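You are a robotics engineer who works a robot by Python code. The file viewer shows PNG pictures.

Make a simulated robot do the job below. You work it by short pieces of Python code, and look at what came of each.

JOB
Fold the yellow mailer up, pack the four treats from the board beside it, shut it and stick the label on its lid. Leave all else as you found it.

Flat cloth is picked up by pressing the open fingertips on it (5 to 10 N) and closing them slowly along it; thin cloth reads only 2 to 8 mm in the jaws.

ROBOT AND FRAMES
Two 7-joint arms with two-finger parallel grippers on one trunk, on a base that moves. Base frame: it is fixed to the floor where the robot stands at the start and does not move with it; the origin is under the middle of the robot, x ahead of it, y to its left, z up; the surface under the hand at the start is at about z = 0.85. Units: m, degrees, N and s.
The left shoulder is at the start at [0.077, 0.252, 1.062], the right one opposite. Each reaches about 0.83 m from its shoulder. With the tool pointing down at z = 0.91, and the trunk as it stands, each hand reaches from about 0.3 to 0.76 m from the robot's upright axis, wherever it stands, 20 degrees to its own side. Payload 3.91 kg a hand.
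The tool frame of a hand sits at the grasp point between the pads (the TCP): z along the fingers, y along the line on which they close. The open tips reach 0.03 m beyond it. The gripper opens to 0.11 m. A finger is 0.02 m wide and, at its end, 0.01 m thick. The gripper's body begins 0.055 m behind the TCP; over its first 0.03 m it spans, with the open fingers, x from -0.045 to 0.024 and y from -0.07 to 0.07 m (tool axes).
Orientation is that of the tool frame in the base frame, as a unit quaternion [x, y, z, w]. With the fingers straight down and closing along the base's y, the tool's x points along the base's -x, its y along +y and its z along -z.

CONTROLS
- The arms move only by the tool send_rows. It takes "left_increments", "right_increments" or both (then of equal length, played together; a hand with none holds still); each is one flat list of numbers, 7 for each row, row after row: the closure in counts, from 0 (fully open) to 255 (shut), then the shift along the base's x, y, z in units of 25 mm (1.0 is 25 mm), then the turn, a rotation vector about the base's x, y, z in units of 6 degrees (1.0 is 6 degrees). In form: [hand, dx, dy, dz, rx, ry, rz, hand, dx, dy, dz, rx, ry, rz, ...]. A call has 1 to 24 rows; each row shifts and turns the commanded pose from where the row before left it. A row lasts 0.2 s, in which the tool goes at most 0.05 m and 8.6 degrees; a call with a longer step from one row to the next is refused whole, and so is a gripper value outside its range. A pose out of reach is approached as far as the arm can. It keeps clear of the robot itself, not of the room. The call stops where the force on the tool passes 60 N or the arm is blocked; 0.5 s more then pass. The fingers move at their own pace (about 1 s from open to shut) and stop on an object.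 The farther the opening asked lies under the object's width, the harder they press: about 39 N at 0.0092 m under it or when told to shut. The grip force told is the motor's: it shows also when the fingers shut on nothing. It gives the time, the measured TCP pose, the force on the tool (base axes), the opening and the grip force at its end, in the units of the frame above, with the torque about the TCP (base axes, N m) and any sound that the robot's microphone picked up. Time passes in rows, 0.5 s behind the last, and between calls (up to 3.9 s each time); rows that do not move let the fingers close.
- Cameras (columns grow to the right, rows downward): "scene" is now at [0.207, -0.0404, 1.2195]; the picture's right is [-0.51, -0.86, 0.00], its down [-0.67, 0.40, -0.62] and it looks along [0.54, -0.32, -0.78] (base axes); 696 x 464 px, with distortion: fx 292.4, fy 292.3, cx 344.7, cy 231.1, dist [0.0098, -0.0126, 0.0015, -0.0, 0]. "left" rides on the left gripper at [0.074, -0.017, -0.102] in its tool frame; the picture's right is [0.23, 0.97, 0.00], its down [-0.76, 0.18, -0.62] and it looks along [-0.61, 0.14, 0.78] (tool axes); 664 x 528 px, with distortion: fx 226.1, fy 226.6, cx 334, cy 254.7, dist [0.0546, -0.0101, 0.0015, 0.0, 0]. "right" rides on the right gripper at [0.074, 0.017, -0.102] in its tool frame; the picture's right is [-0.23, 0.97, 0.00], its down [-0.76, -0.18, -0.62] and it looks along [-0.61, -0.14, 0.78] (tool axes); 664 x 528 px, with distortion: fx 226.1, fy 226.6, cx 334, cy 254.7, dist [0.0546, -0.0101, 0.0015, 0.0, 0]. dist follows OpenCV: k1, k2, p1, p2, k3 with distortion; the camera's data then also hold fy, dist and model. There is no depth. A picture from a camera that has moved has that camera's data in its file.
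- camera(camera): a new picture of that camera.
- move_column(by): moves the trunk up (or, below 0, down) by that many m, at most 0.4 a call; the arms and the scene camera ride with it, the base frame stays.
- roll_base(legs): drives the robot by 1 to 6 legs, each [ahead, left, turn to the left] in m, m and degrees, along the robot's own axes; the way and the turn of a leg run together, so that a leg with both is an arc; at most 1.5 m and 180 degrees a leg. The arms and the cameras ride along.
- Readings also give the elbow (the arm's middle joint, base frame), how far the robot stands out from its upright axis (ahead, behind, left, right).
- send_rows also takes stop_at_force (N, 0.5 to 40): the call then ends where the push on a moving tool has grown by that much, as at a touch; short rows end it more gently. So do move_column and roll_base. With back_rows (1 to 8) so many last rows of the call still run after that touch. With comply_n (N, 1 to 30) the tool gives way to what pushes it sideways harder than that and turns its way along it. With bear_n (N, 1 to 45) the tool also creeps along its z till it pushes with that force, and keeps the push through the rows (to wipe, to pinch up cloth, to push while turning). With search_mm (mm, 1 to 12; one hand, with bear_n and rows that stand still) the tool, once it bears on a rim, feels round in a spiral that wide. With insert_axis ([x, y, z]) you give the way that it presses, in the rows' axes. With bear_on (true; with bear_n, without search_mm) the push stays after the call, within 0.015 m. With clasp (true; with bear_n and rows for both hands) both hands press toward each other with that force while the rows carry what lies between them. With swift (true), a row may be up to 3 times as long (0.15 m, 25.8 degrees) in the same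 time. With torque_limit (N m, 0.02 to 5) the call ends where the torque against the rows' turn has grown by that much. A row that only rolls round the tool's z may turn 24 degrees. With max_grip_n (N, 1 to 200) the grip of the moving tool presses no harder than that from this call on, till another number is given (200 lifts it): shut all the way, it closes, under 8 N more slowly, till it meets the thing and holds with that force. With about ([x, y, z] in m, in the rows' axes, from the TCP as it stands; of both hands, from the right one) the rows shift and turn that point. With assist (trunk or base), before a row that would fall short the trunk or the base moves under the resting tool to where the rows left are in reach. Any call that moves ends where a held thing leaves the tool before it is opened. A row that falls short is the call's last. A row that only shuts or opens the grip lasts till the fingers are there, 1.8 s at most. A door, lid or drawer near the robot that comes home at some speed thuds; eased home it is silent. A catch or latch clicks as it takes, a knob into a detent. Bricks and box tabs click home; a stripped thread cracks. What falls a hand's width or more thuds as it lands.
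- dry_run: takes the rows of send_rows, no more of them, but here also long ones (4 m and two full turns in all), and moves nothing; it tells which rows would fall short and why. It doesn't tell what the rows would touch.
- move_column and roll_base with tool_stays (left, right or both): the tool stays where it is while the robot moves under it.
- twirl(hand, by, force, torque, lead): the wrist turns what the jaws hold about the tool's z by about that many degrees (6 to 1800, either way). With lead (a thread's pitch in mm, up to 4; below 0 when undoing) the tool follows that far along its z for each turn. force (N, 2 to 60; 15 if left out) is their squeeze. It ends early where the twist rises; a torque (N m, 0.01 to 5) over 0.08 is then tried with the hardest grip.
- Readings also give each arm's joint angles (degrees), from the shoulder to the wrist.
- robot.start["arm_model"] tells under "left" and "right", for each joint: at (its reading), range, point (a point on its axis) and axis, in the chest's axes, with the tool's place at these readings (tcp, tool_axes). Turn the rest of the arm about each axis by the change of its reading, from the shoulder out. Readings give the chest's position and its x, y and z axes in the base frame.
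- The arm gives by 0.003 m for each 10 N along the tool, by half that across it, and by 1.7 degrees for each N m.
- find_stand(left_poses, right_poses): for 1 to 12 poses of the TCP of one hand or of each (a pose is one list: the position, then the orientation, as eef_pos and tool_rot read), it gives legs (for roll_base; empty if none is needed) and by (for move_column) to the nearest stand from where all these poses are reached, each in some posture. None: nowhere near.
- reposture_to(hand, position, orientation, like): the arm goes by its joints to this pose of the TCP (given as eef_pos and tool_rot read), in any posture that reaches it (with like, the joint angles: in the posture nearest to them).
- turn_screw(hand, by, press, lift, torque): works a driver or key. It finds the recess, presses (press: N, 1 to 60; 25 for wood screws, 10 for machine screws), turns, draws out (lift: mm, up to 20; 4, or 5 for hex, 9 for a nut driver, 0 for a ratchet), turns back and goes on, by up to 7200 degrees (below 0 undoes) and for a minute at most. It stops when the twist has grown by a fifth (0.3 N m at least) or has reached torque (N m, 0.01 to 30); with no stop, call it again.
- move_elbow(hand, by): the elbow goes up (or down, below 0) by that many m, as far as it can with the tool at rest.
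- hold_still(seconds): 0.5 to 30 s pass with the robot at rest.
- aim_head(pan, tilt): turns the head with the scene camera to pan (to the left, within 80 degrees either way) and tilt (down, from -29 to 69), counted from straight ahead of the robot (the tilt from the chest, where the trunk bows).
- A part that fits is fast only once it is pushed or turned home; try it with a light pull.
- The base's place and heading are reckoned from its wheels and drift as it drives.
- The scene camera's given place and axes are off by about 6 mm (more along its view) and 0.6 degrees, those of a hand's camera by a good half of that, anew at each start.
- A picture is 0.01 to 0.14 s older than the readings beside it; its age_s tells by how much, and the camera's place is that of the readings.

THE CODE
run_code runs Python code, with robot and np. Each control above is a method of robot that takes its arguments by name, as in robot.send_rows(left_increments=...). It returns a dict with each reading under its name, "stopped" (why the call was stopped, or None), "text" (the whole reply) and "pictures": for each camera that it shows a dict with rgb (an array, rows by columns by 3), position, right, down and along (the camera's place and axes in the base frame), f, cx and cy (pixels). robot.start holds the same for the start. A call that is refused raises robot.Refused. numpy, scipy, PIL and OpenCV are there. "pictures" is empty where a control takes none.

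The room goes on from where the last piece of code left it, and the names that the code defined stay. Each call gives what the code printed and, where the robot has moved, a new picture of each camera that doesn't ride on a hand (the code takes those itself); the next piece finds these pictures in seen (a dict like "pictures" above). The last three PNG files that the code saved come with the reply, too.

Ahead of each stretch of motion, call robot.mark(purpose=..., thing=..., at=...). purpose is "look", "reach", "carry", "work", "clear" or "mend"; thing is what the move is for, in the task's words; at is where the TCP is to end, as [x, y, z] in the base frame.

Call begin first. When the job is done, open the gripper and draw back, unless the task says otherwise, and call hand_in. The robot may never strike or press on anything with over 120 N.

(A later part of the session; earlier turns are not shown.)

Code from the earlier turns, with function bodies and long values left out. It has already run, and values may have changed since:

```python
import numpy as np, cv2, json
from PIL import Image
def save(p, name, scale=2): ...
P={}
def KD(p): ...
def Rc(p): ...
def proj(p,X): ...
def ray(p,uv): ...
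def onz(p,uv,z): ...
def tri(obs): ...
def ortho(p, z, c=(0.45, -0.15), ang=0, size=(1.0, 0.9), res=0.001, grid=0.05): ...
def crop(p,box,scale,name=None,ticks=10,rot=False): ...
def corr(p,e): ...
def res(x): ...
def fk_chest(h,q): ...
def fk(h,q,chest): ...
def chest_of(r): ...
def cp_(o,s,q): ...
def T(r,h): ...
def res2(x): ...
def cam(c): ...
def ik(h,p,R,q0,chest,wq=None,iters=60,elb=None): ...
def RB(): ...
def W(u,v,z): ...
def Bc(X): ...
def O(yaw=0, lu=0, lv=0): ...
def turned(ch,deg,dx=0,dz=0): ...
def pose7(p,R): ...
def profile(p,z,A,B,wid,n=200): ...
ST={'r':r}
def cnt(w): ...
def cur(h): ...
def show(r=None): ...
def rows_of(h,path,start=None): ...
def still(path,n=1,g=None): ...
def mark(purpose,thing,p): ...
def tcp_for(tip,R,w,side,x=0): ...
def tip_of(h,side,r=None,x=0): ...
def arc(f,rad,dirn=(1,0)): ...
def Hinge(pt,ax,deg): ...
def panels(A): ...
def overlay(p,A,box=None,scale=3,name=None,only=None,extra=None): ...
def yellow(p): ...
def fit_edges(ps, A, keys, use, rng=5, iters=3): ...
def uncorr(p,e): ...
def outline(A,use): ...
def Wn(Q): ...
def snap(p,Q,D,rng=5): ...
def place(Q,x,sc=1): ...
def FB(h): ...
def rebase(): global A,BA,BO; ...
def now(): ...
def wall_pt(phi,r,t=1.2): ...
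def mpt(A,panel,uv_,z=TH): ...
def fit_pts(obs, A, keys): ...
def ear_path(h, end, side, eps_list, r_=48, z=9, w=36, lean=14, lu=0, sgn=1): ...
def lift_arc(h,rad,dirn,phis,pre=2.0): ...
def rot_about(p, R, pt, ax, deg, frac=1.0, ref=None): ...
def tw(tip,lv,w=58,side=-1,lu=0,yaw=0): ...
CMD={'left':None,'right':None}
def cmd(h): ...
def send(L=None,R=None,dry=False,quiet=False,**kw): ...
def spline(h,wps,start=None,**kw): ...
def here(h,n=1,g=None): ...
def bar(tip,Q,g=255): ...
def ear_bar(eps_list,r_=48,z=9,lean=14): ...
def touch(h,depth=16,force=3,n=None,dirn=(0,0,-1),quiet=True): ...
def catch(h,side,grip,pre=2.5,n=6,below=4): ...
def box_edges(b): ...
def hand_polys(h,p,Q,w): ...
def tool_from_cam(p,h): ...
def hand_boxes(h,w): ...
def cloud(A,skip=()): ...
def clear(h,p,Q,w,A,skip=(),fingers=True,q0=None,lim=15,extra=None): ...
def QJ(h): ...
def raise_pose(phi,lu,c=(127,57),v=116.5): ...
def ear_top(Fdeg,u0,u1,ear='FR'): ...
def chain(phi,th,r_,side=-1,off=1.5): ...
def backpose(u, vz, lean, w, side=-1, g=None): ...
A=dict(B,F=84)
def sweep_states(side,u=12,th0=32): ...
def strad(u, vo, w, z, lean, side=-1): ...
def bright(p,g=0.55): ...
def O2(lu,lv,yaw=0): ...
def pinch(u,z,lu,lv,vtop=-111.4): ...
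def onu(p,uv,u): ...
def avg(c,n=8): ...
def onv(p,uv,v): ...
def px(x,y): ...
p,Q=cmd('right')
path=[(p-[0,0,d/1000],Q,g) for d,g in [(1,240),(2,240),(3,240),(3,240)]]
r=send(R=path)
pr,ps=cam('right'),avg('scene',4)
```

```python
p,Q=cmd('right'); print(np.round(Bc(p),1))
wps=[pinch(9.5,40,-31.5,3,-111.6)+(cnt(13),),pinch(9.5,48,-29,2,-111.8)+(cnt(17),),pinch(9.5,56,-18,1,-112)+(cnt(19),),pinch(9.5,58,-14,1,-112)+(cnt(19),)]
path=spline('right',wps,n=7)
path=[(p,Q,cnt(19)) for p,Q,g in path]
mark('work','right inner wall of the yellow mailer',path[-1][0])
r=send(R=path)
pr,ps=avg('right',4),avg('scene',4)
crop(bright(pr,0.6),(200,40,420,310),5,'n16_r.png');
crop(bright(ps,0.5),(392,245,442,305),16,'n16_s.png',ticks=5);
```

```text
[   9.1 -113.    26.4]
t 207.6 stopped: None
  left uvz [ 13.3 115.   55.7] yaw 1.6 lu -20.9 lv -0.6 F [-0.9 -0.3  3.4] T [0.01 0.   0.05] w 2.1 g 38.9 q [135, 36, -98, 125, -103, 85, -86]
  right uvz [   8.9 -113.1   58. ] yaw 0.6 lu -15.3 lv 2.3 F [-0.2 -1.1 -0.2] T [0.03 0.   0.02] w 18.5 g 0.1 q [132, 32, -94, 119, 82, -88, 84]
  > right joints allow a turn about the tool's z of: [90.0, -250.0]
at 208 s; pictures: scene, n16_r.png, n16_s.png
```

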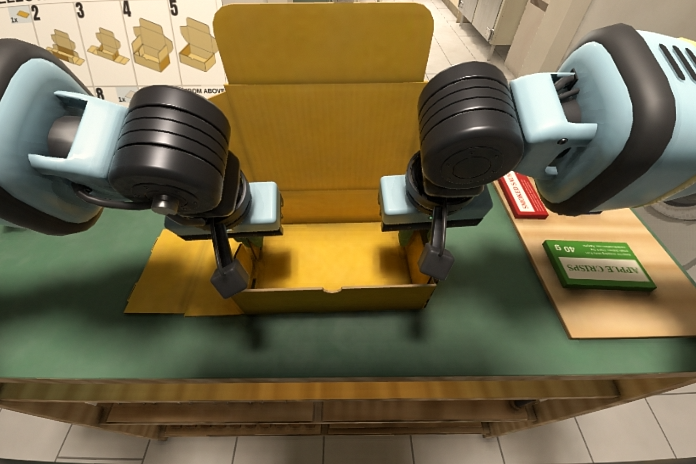

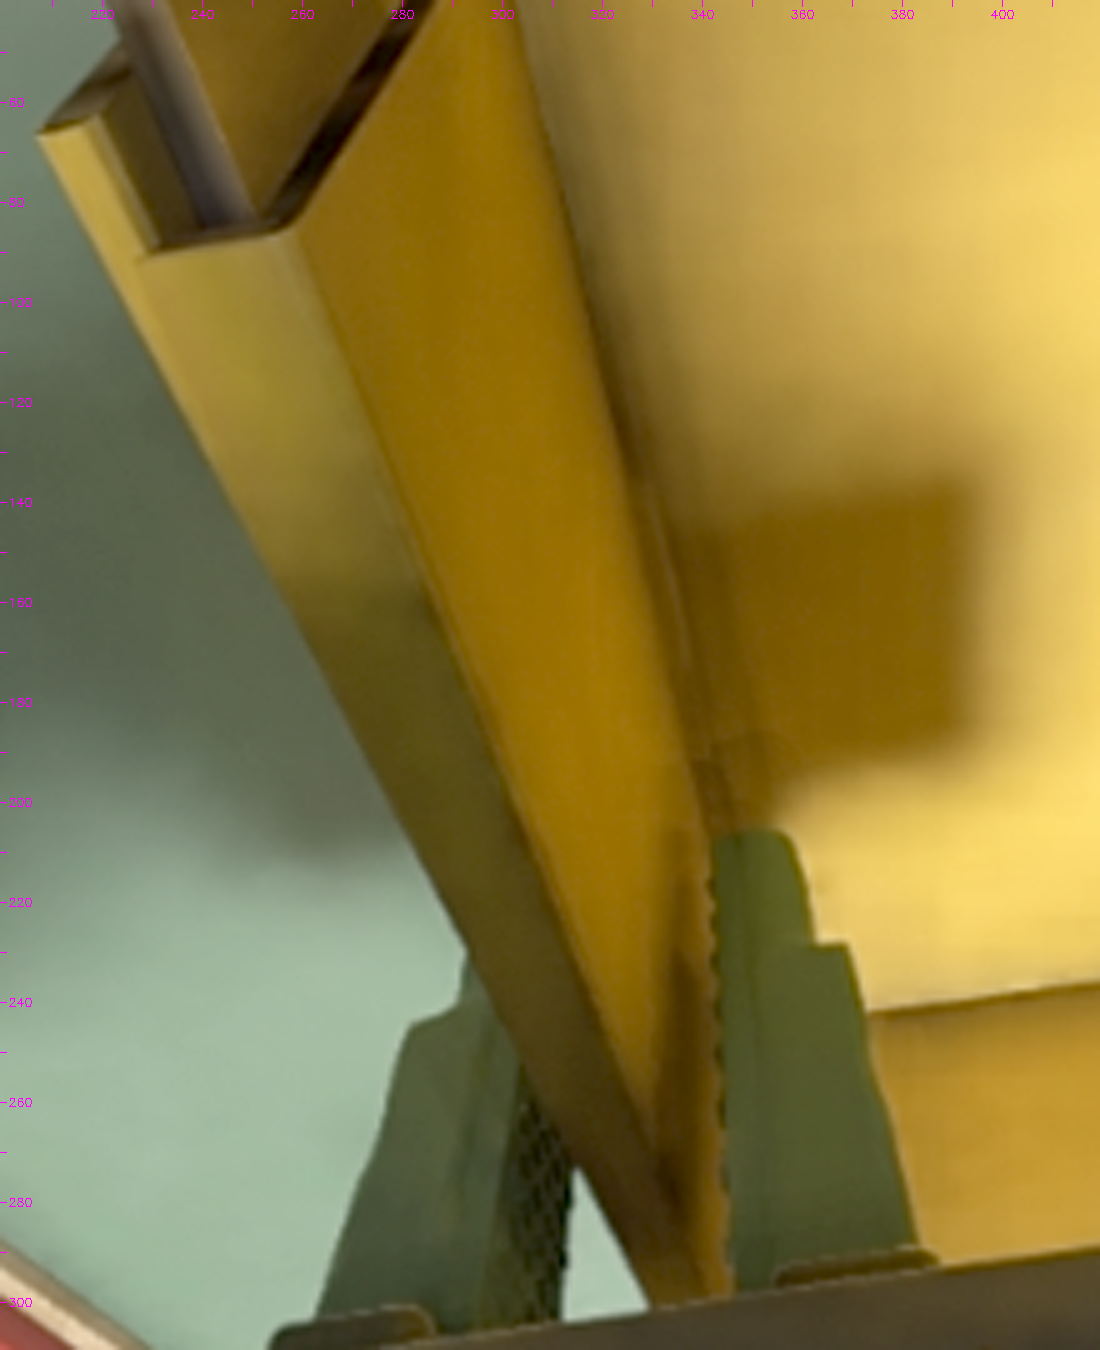

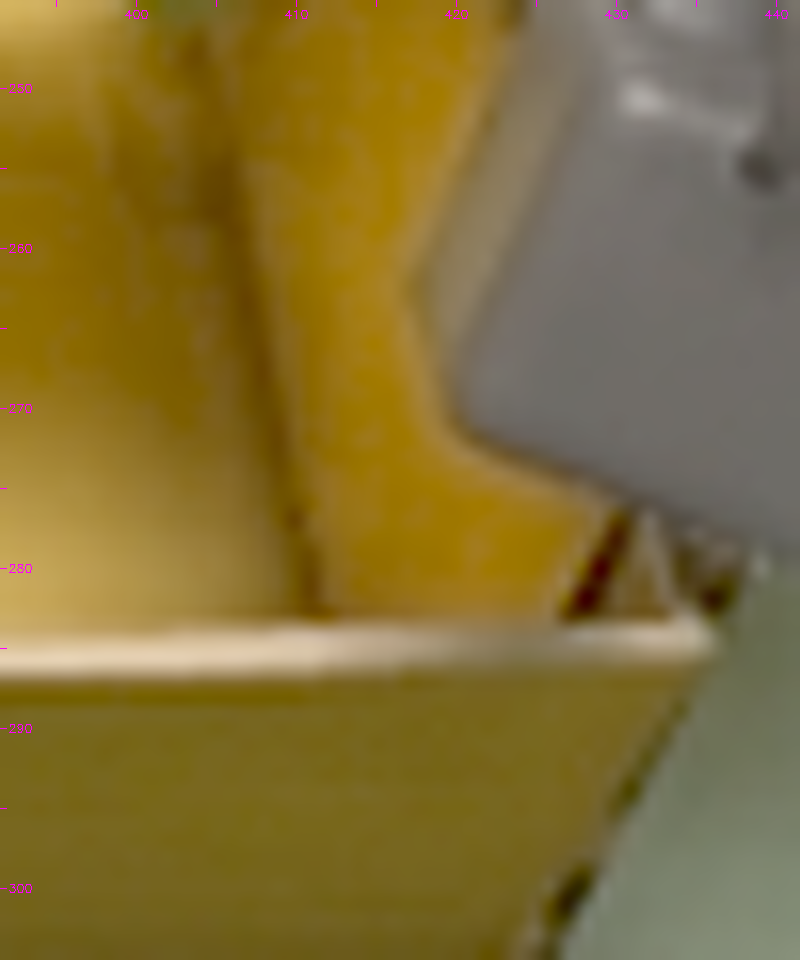

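```python
def px(x,y): return (200+x/5-.5,40+y/5-.5)
print('foot',np.round(Bc(onz(pr,[px(520,5),px(585,280),px(640,520),px(690,740)],0.853)),1))
print('outer top',np.round(Bc(onz(pr,[px(40,135),px(260,570),px(465,945),px(645,1300)],0.85+0.0768)),1))
print('inner top',np.round(Bc(onz(pr,[px(300,235),px(430,590),px(560,920)],0.85+0.0775)),1))
overlay(bright(pr,0.6),A,(180,0,420,310),4,'n17.png',only=['oR','sR','iR','slot2','slot3','base','F','B']);
crop(bright(pr,0.6),(270,0,350,160),8,'n17b.png');
```

```text
foot [[ -64.6 -107.6    3. ]
 [ -44.9 -107.5    3. ]
 [ -21.  -107.6    3. ]
 [  10.  -107.9    3. ]]
outer top [[ -77.6 -117.8   76.8]
 [ -60.  -118.3   76.8]
 [ -31.  -118.    76.8]
 [  29.5 -118.6   76.8]]
inner top [[ -72.9 -109.3   77.5]
 [ -57.6 -109.9   77.5]
 [ -32.7 -110.3   77.5]]
at 208 s; pictures: n17.png, n17b.png
```

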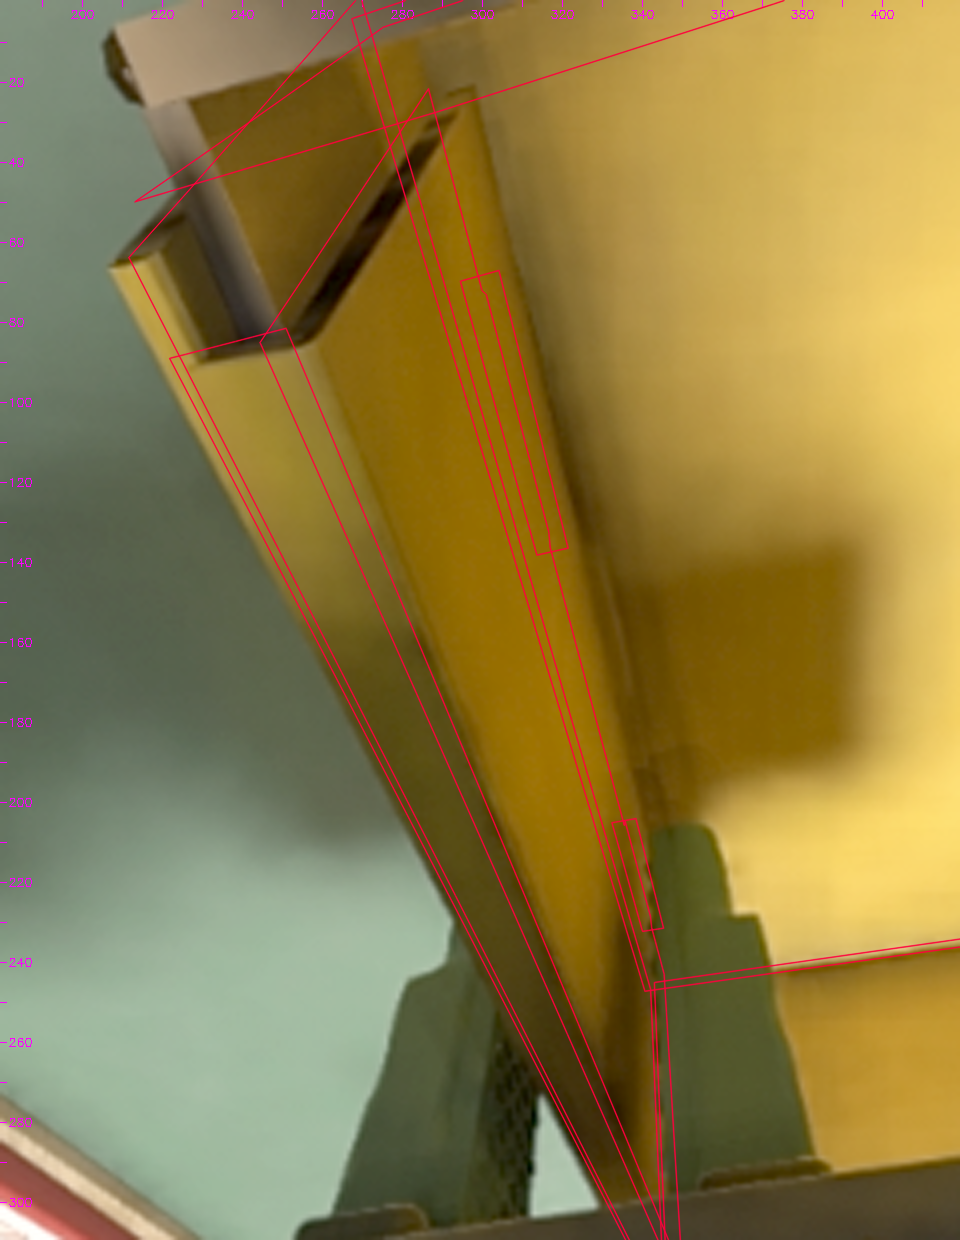

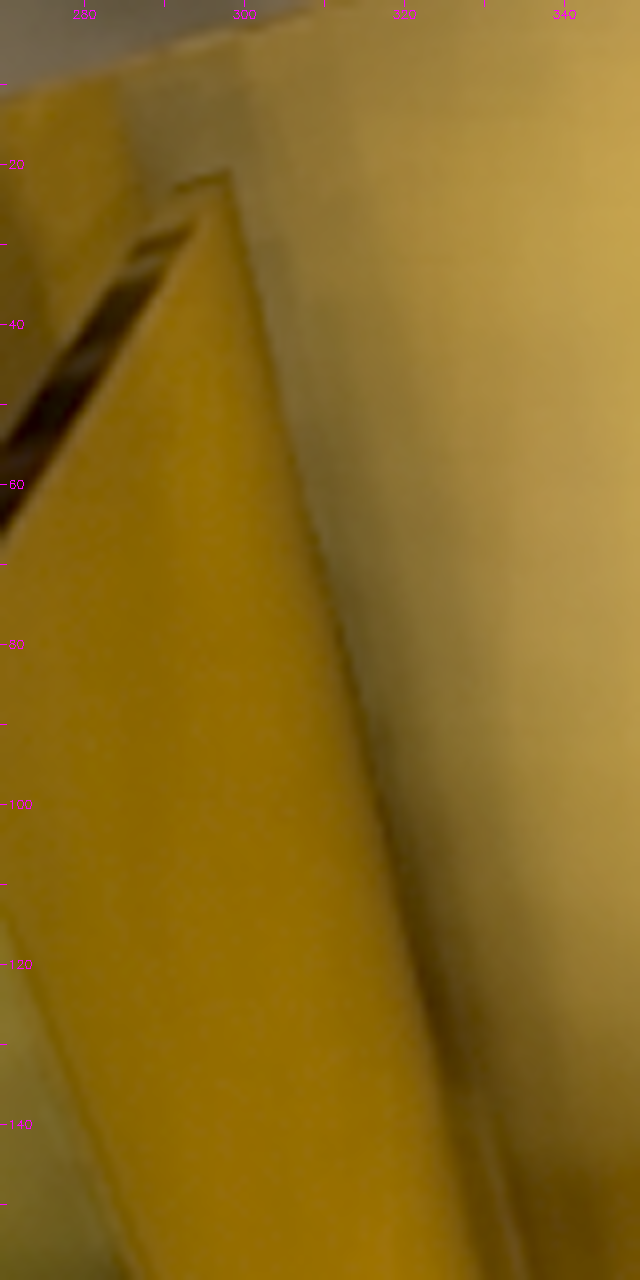

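```python
import linecache
print(catch.__code__.co_filename, strad.__code__.co_filename, O2.__code__.co_filename)
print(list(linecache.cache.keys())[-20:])
```

```text
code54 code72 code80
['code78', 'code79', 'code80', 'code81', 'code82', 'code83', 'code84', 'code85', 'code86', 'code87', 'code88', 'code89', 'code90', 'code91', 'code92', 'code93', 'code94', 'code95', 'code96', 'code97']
at 208 s; pictures: none, as the robot has not moved
```

```python
pl=avg('left',4)
crop(bright(P['s1'],0.8),(0,100,200,260),6,'n18_a.png')
crop(bright(P['l1'],0.8),(480,250,664,400),6,'n18_b.png')
crop(bright(pl,0.7),(480,280,664,430),6,'n18_c.png');
for k in ['s1','l1','scene','left','cardfull']: print(k,np.round(Bc(np.array(P[k]['position']))))
```

```text
s1 [-243.   -5.  370.]
l1 [-100.   35.  297.]
scene [-282.   30.  370.]
left [-170.  153.  304.]
cardfull [-247.   -5.  380.]
at 208 s; pictures: n18_a.png, n18_b.png, n18_c.png
```

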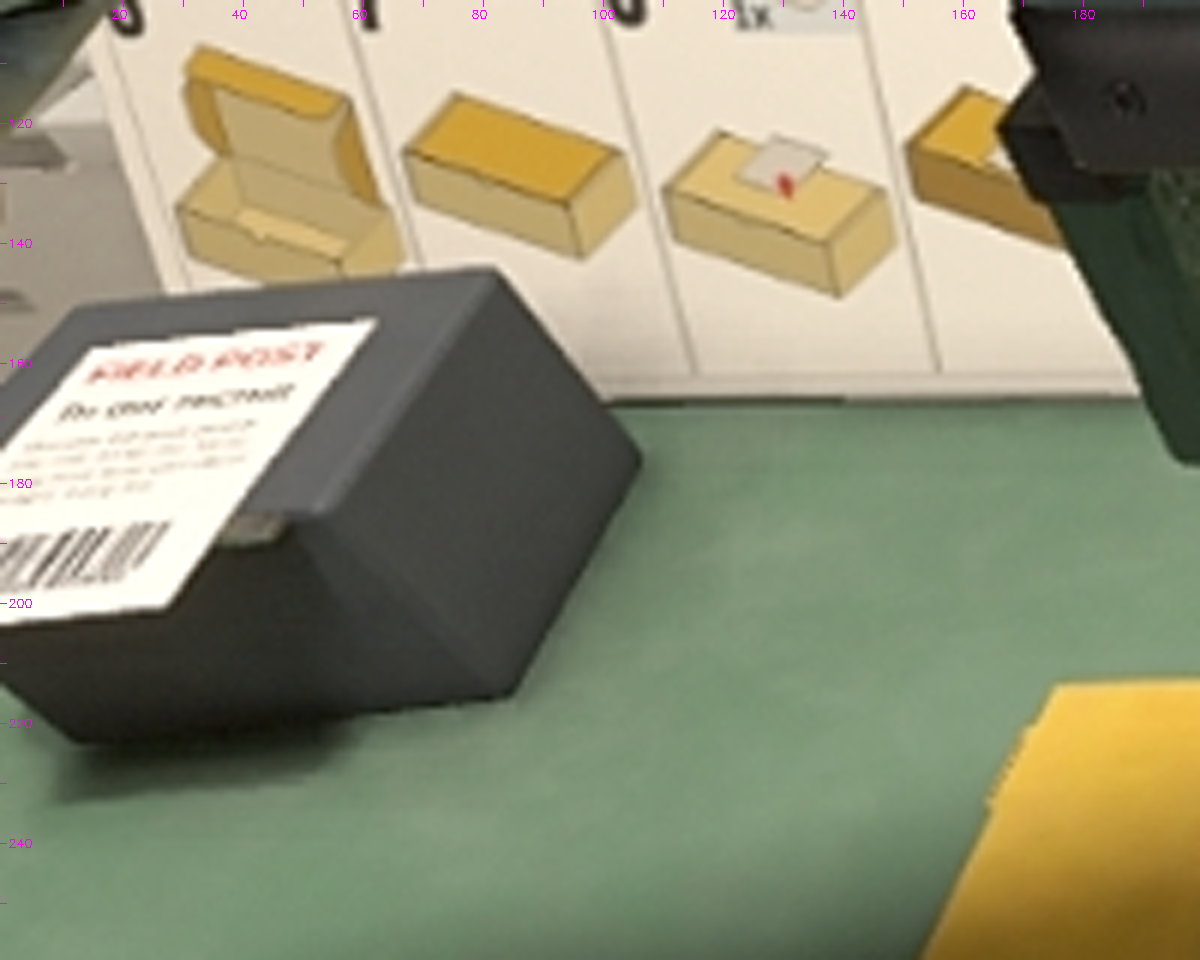

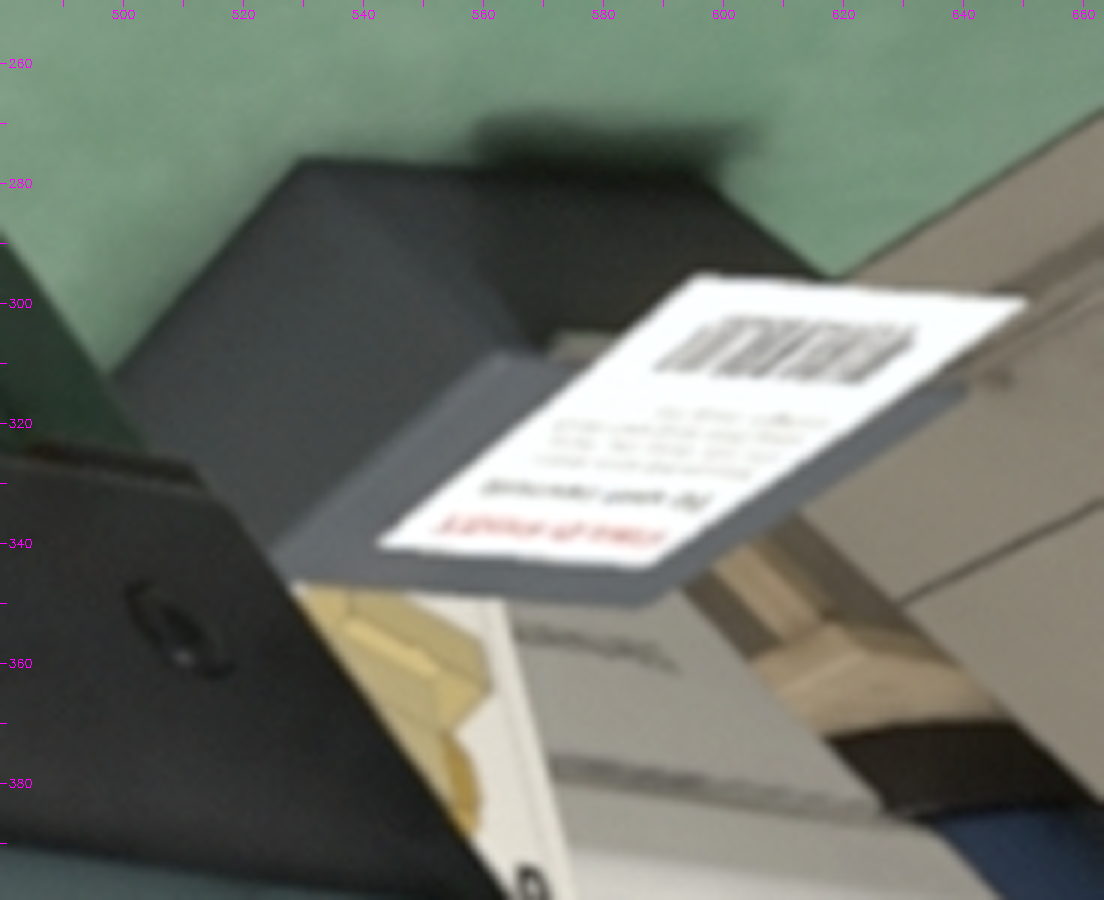

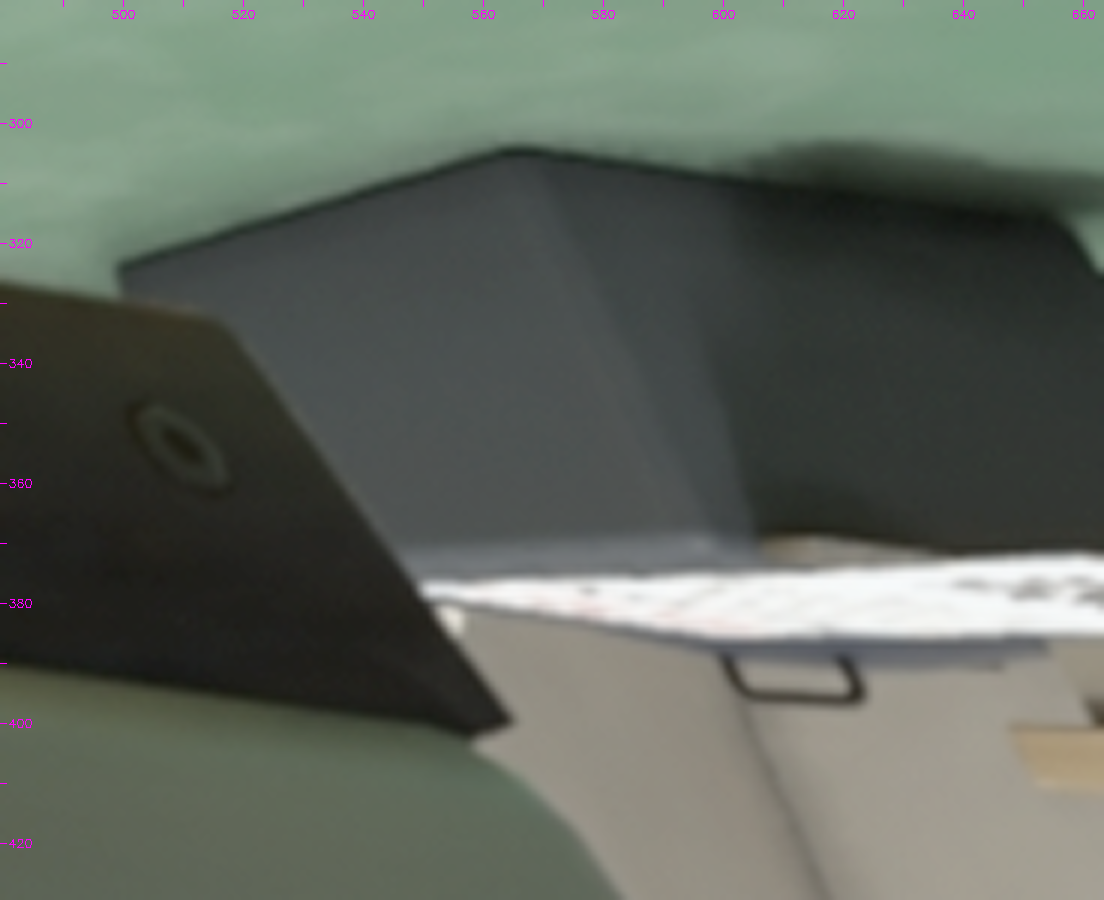

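```python
pa=lambda x,y:(x/6-.5,100+y/6-.5); pb=lambda x,y:(480+x/6-.5,250+y/6-.5); pc=lambda x,y:(480+x/6-.5,280+y/6-.5)
for n,obs in dict(lab_front_right=[(P['s1'],pa(166,609)),(P['l1'],pb(697,273))],lab_back_right=[(P['s1'],pa(378,319)),(P['l1'],pb(375,546))],lab_back_left=[(P['s1'],pa(90,349)),(P['l1'],pb(652,567))],
  disp_top_fr=[(P['s1'],pa(322,514)),(P['l1'],pb(503,352)),(pl,pc(715,540))],disp_bot_fr=[(P['s1'],pa(514,698)),(P['l1'],pb(300,157)),(pl,pc(520,146))],disp_bot_br=[(P['s1'],pa(644,460)),(pl,pc(116,266))]).items():
    X,res=tri(obs); print(n,np.round(Bc(X),1),np.round(res*1000,1))
print(np.round(Bc(onz(P['l1'],[pb(697,273),pb(1030,300),pb(652,567),pb(375,546)],0.85+0.088)),1))
```

```text
lab_front_right [ 81.5 448.3  66.7] [2.4 2.4]
lab_back_right [201.3 464.8  65.7] [2.5 2.5]
lab_back_left [191.4 542.6  66.3] [2.3 2.3]
disp_top_fr [110.  421.1  72.4] [2.3 2.9 0.6]
disp_bot_fr [110.6 419.2   3.1] [2.1 2.8 0.7]
disp_bot_br [218.9 437.    1.1] [0.8 0.8]
[[ 62.5 405.9  88. ]
 [ 55.5 476.6  88. ]
 [160.9 490.5  88. ]
 [168.8 419.2  88. ]]
at 208 s; pictures: none, as the robot has not moved
```

```python
LOG=[]
_send1=send
def send(*a,**k):
    r=_send1(*a,**k)
    if not k.get('dry'):
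        LOG.append(r['text'])
        extra=[l for l in r['text'].split('\n') if any(w in l.lower() for w in('click','sound','heard','thud','crack','micro'))]
        if extra: print('  SOUND:',extra)
    return r
CMD['left']=None
pl_,Ql=cur('left')
Rs=O(0,0,3.6); w=76
wp=[(pl_+[0,0,0.002],Ql,cnt(14)),(W(6,117,80),O(0,-17,1),cnt(14)),(W(6,124,116),O(0,-11,2),cnt(14)),(W(7,160,122),O(0,-5,3),cnt(w))]
Lp=spline('left',wp,n=7)
Lp=[(pl_,Ql,cnt(14))]+Lp
mark('clear','left back ear of the mailer',Lp[-1][0])
send(L=Lp)
pr,ps,pl=avg('right',3),avg('scene',3),cam('left')
crop(bright(pr,0.6),(180,0,420,310),4,'n19_r.png'); Image.fromarray(cv2.resize(ps['rgb'],None,fx=2,fy=2,interpolation=cv2.INTER_CUBIC)).save('n19_s.png'); overlay(bright(pl,0.7),A,(150,0,664,330),2,'n19_l.png');
```

```text
t 210.5 stopped: None
  left uvz [  4.2 159.  121.7] yaw 0.0 lu -5.1 lv 2.9 F [-0.3 -0.4  0.4] T [ 0.01  0.   -0.01] w 75.9 g 0.0 q [139, 44, -90, 118, -78, 91, -104]
  right uvz [   9.1 -113.2   57.7] yaw 0.6 lu -15.3 lv 2.3 F [-0.2 -0.8  0.3] T [ 0.02 -0.    0.  ] w 18.5 g 0.1 q [132, 32, -93, 119, 82, -88, 84]
  > left joints allow a turn about the tool's z of: [70.0, -280.0]
at 211 s; pictures: scene, n19_r.png, n19_s.png, n19_l.png
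```

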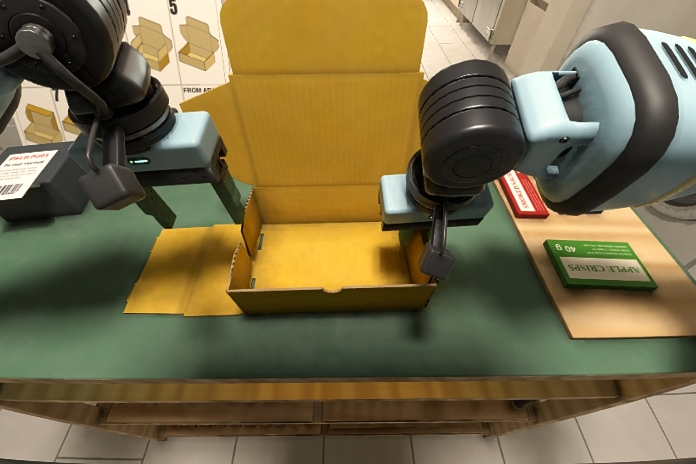

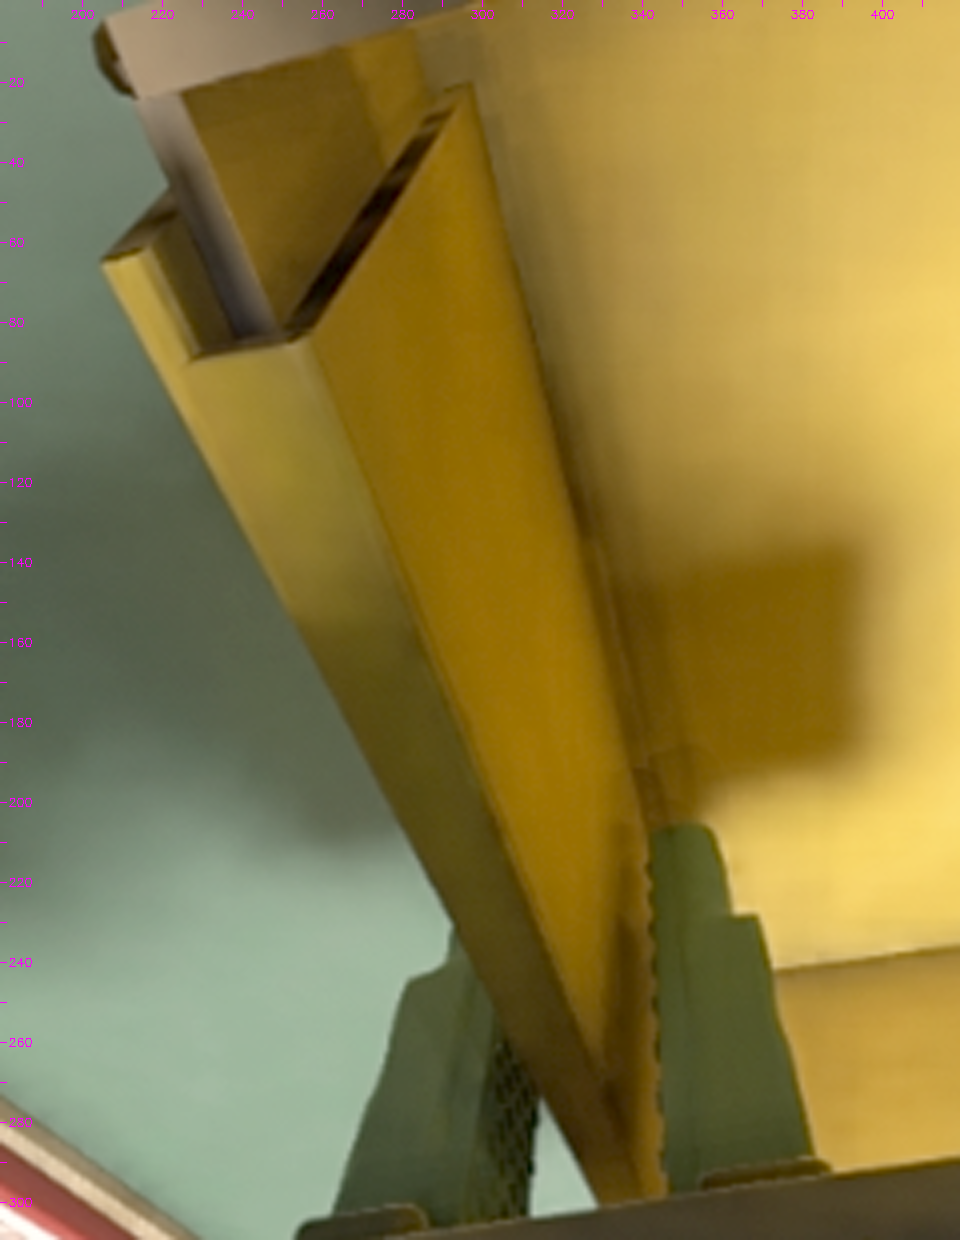

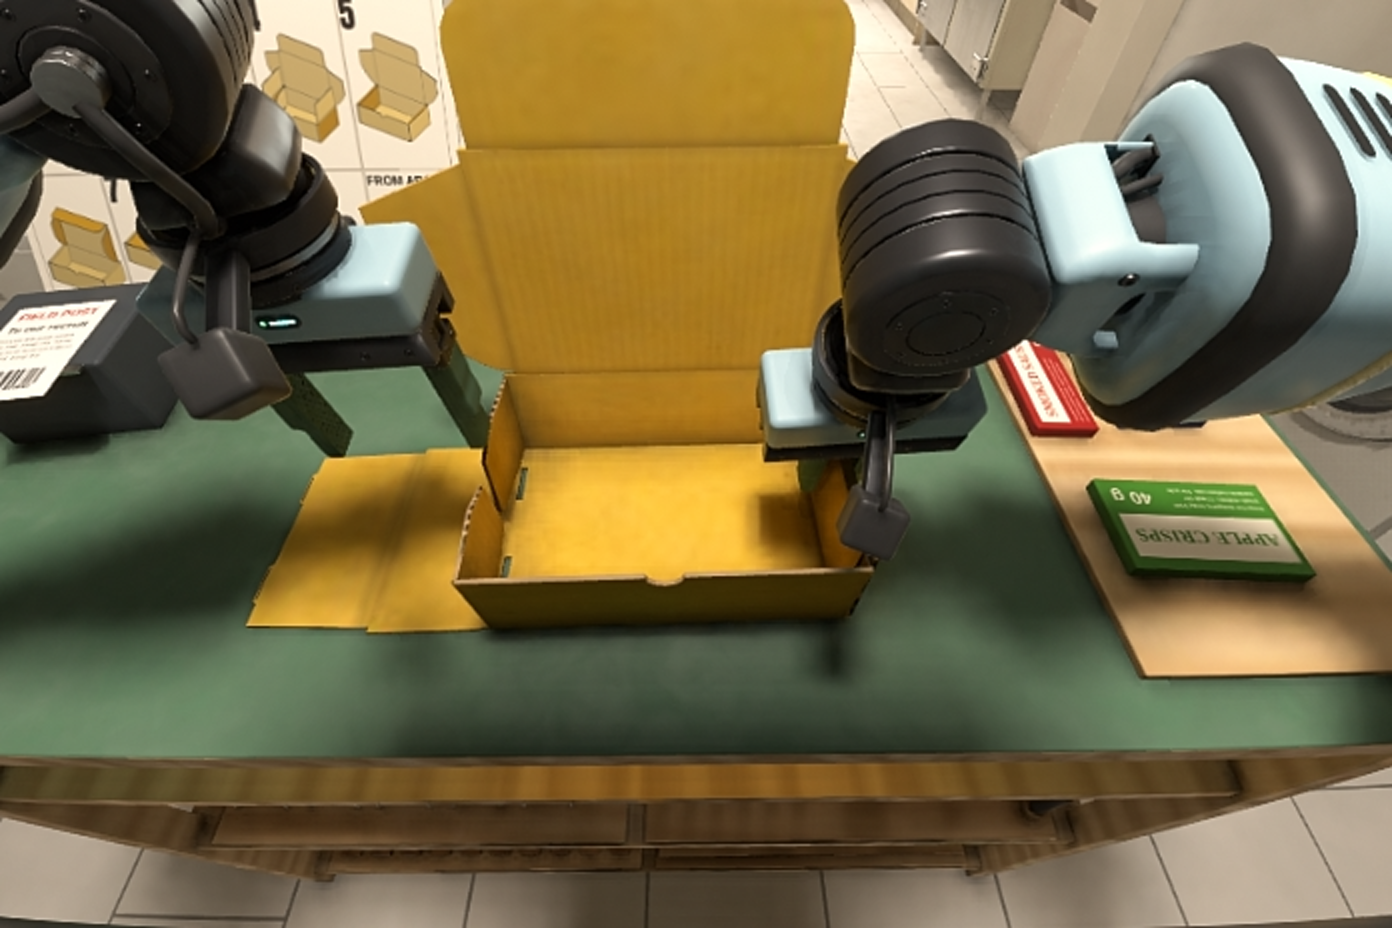

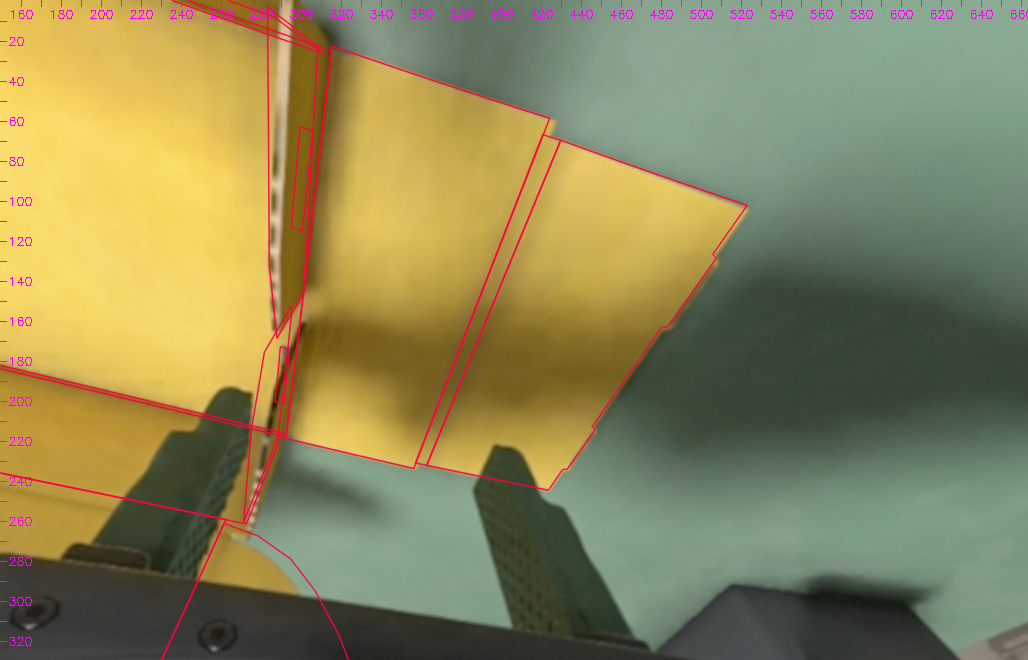

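```python
A.update(B=86,F=84,BL=86,FL=86)
B1=fit_edges([pl],A,['du','dv','dyaw'],['oL','iL'])
B2=fit_edges([ps],A,['du','dv','dyaw'],['oL','iL'])
B2=fit_edges([ps],B2,['B'],['tuck','wL'],rng=6)
ve=273.7+B1['dv']; print('edge',ve)
wp=[(W(8,205,105),Rs,cnt(76)),(tcp_for((8,ve+5,35),Rs,76,1),Rs),(tcp_for((8,ve+3.5,7),Rs,76,1),Rs)]
Lp=spline('left',wp,n=8)
CMD['right']=None; pr_,Qr=cur('right')
Qa=O2(-6,2)
Rp=[(pr_,Qr,0),(pr_,Qr,0)]+spline('right',[(W(5,-85,50),O2(-10,2),0),(W(3,-69,38),Qa,0)],n=6,g=0)
send(L=Lp,R=Rp,dry=True)
mark('reach','left side wall of the mailer (left hand); its floor (right hand)',Lp[-1][0])
send(L=Lp,R=Rp); print(tip_of('left',1),tip_of('right',1),tip_of('right',-1))
mark('work','yellow mailer: hold its floor down',cur('right')[0]-[0,0,0.004])
send(R=here('right',3),bear_n=20,bear_on=True); print(tip_of('right',1),tip_of('right',-1))
pl,ps=cam('left'),cam('scene')
overlay(bright(pl,0.7),A,(200,60,560,320),4,'n20_l.png');
```

```text
{'du': -1.12, 'dv': 1.04, 'dyaw': -0.38} n 68 med 0.12
{'du': -0.54, 'dv': 0.68, 'dyaw': -0.55} n 62 med 0.11
{'B': 83.21} n 37 med 1.16
edge 274.7361679988272
dry 8 rows: every row is in reach
t 212.5 stopped: None
  left uvz [  8.3 243.1  38.2] yaw -0.1 lu -0.2 lv 3.8 F [-0.1 -0.   1. ] T [ 0.02  0.02 -0.01] w 75.9 g 0.1 q [129, 58, -96, 118, -85, 85, -118]
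  right uvz [  1.9 -69.5  36.7] yaw -0.1 lu -5.9 lv 2.2 F [-0.   0.3 -0.5] T [ 0.    0.   -0.01] w 109.7 g 0.1 q [127, 24, -93, 110, 88, -89, 84]
  > left joints allow a turn about the tool's z of: [50.0, -290.0]
  > right joints allow a turn about the tool's z of: [90.0, -250.0]
[  8.48649424 278.99920456   5.74587689] [  5.0937322  -15.82363902   4.80561305] [   4.93126086 -125.44490023    8.95804548]
t 213.4 stopped: None
  left uvz [  8.  243.3  39.3] yaw -0.1 lu -0.2 lv 3.8 F [ 0.5 -0.5  0.1] T [-0.06  0.01  0.  ] w 75.9 g 0.0 q [129, 58, -96, 118, -85, 85, -118]
  right uvz [  3.1 -69.1  34.4] yaw 0.3 lu -6.0 lv 0.5 F [-3.4 -3.5 16. ] T [0.8  0.19 0.1 ] w 109.2 g 0.1 q [126, 24, -93, 110, 87, -87, 83]
  > right joints allow a turn about the tool's z of: [90.0, -250.0]
[  5.96894368 -14.76061333   4.04070047] [   6.6137606  -123.9536504     5.09182755]
at 213 s; pictures: scene, n20_l.png
```

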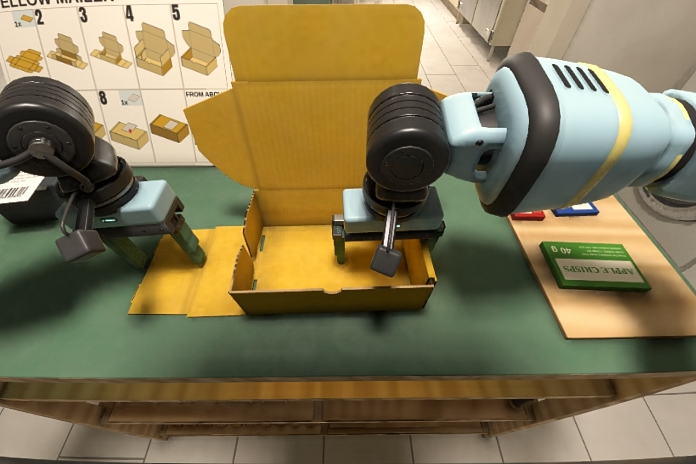

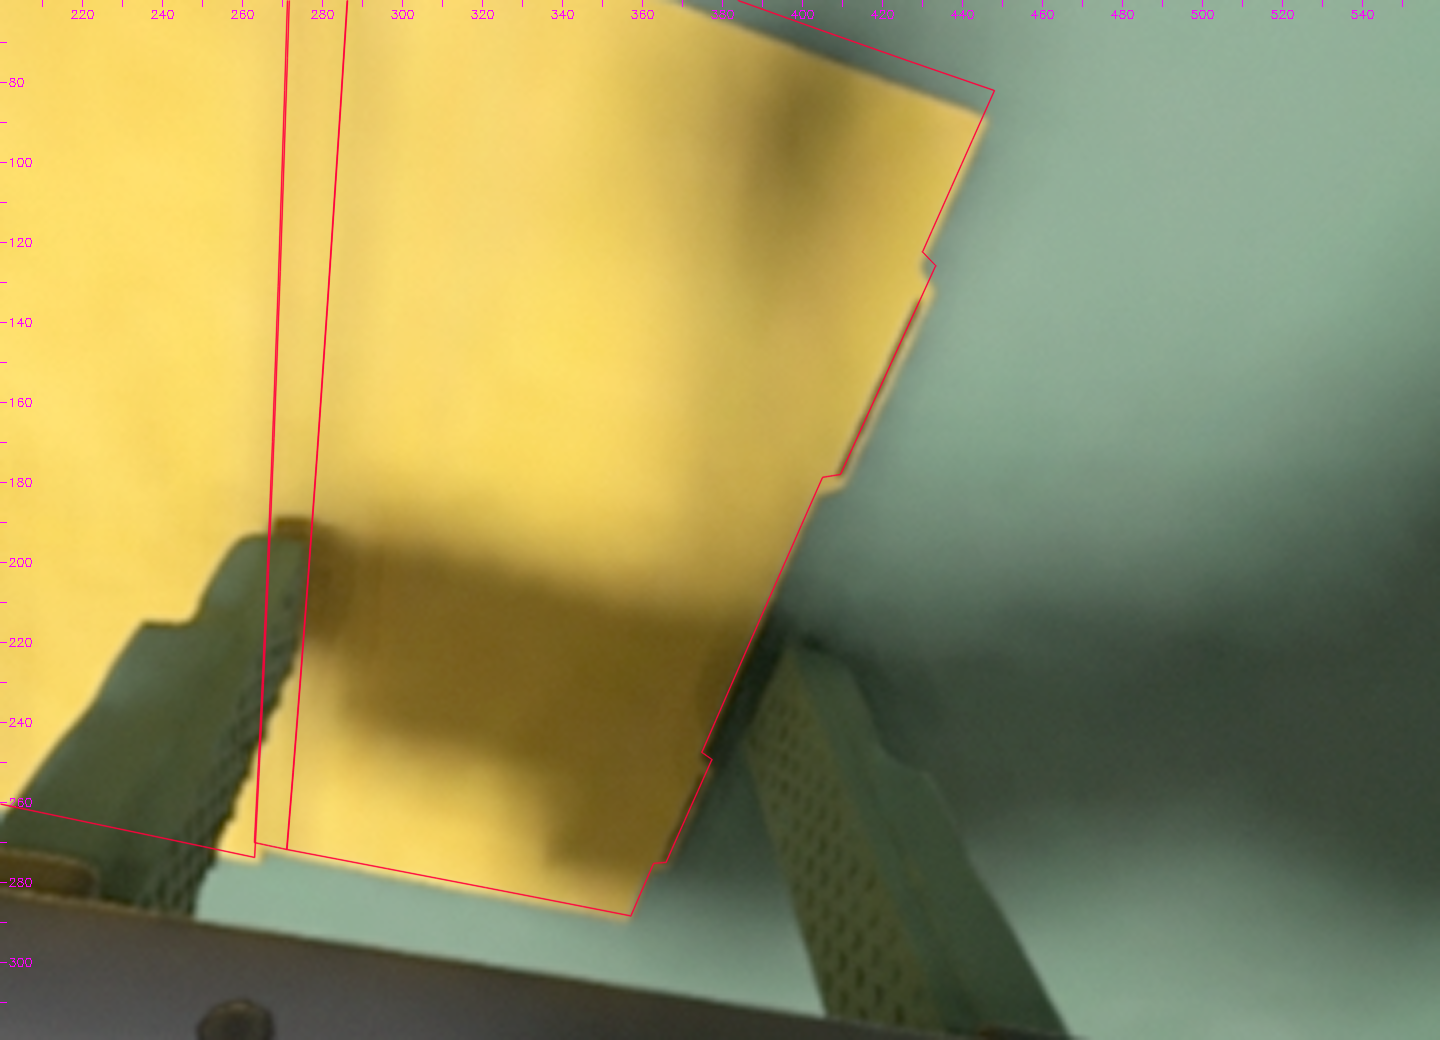

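```python
A.update(B=84)
mark('reach','left side flap of the mailer',cur('left')[0]-[0,0,0.007])
catch('left',1,5.5)
p0,Rq=cmd('left'); tp=tip_of('left',1)
held=ST['r']['left_grasp_force']>2 and tp[1]>270
Lp=[]
for f in [2.5,7,13,19,26,33]:
    q,Q=rot_about(p0+[0,0,0.0025],Rq,(0,tp[1]-77-2,1.2),(1,0,0),f); Lp.append((q,Q,255))
for f,t in [(41,34),(48,34)]:
    q,Q=rot_about(p0+[0,0,0.0025],Rq,(0,tp[1]-77-2,1.2),(1,0,0),f,frac=t/f,ref=tp); Lp.append((q,Q,255))
for (q,Q,g),f in zip(Lp[-3:],[33,41,48]):
    print(np.round(Bc(q)),clear('left',q,Q,72,dict(A,sL=f/2,iL=f/2),skip=('base','iL','sL','oL'),q0=QJ('left'),lim=12)[0])
print(held)
crop(cam('left'),(240,150,460,320),5,'n21.png');
```

```text
touch left [  9.  241.5  33.5] [0.  0.  1.1] stopped in row 5 (
tip [  9.1 277.5   1. ]
t 216.5 stopped: None
  left uvz [  8.1 246.1  31.8] yaw 0.2 lu -0.2 lv 2.8 F [ 1.4 10.   4.8] T [ 0.46 -0.01 -0.07] w 60.3 g 4.1 q [129, 58, -96, 118, -86, 86, -118]
  right uvz [  2.8 -68.1  32.9] yaw 0.4 lu -6.2 lv 0.0 F [-2.5 -6.3 20.8] T [0.92 0.24 0.18] w 109.2 g 0.0 q [126, 25, -93, 110, 87, -87, 83]
  > left joints allow a turn about the tool's z of: [50.0, -290.0]
tip [  8.1 274.8   0.4]
[  9. 217.  53.] []
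[  9. 210.  61.] []
[  9. 203.  68.] []
True
at 217 s; pictures: scene, n21.png
```

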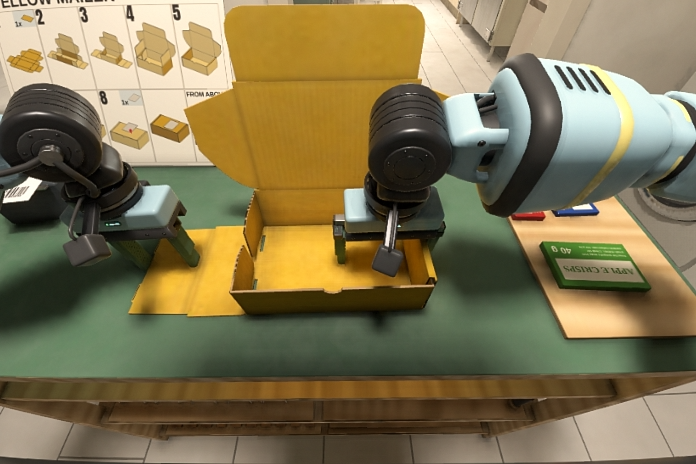

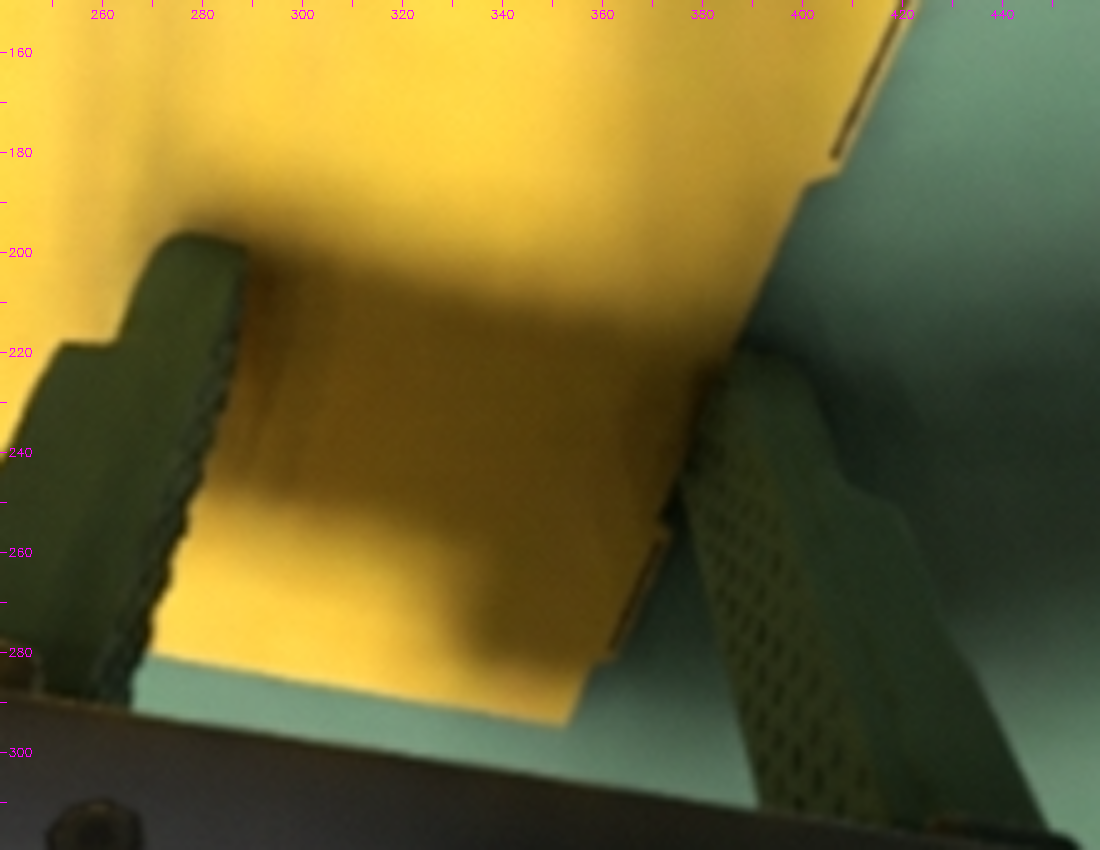

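```python
mark('work','left side flap: crease it up',Lp[-1][0])
send(L=Lp); print(tip_of('left',1))
pl,ps=cam('left'),cam('scene')
B=dict(A,sL=24,iL=24)
a=overlay(pl,B,(150,20,560,310),3); b=overlay(ps,B,(100,130,510,330),3)
Image.fromarray(np.vstack([a,b])).save('n22.png')
```

```text
t 220.0 stopped: None
  left uvz [  8.5 205.7  70.2] yaw 0.3 lu 0.0 lv -31.4 F [-2.8  7.4  6.5] T [0.37 0.05 0.03] w 60.8 g 5.3 q [144, 30, -112, 112, -83, 104, -102]
  right uvz [  2.9 -68.2  32.8] yaw 0.5 lu -6.3 lv 0.1 F [-2.  -6.3 19.5] T [0.96 0.15 0.14] w 109.2 g 0.0 q [126, 25, -93, 110, 87, -87, 83]
  > left joints allow a turn about the tool's z of: [70.0, -280.0]
[  8.32744065 247.32345519  60.42352083]
at 221 s; pictures: scene, n22.png
```

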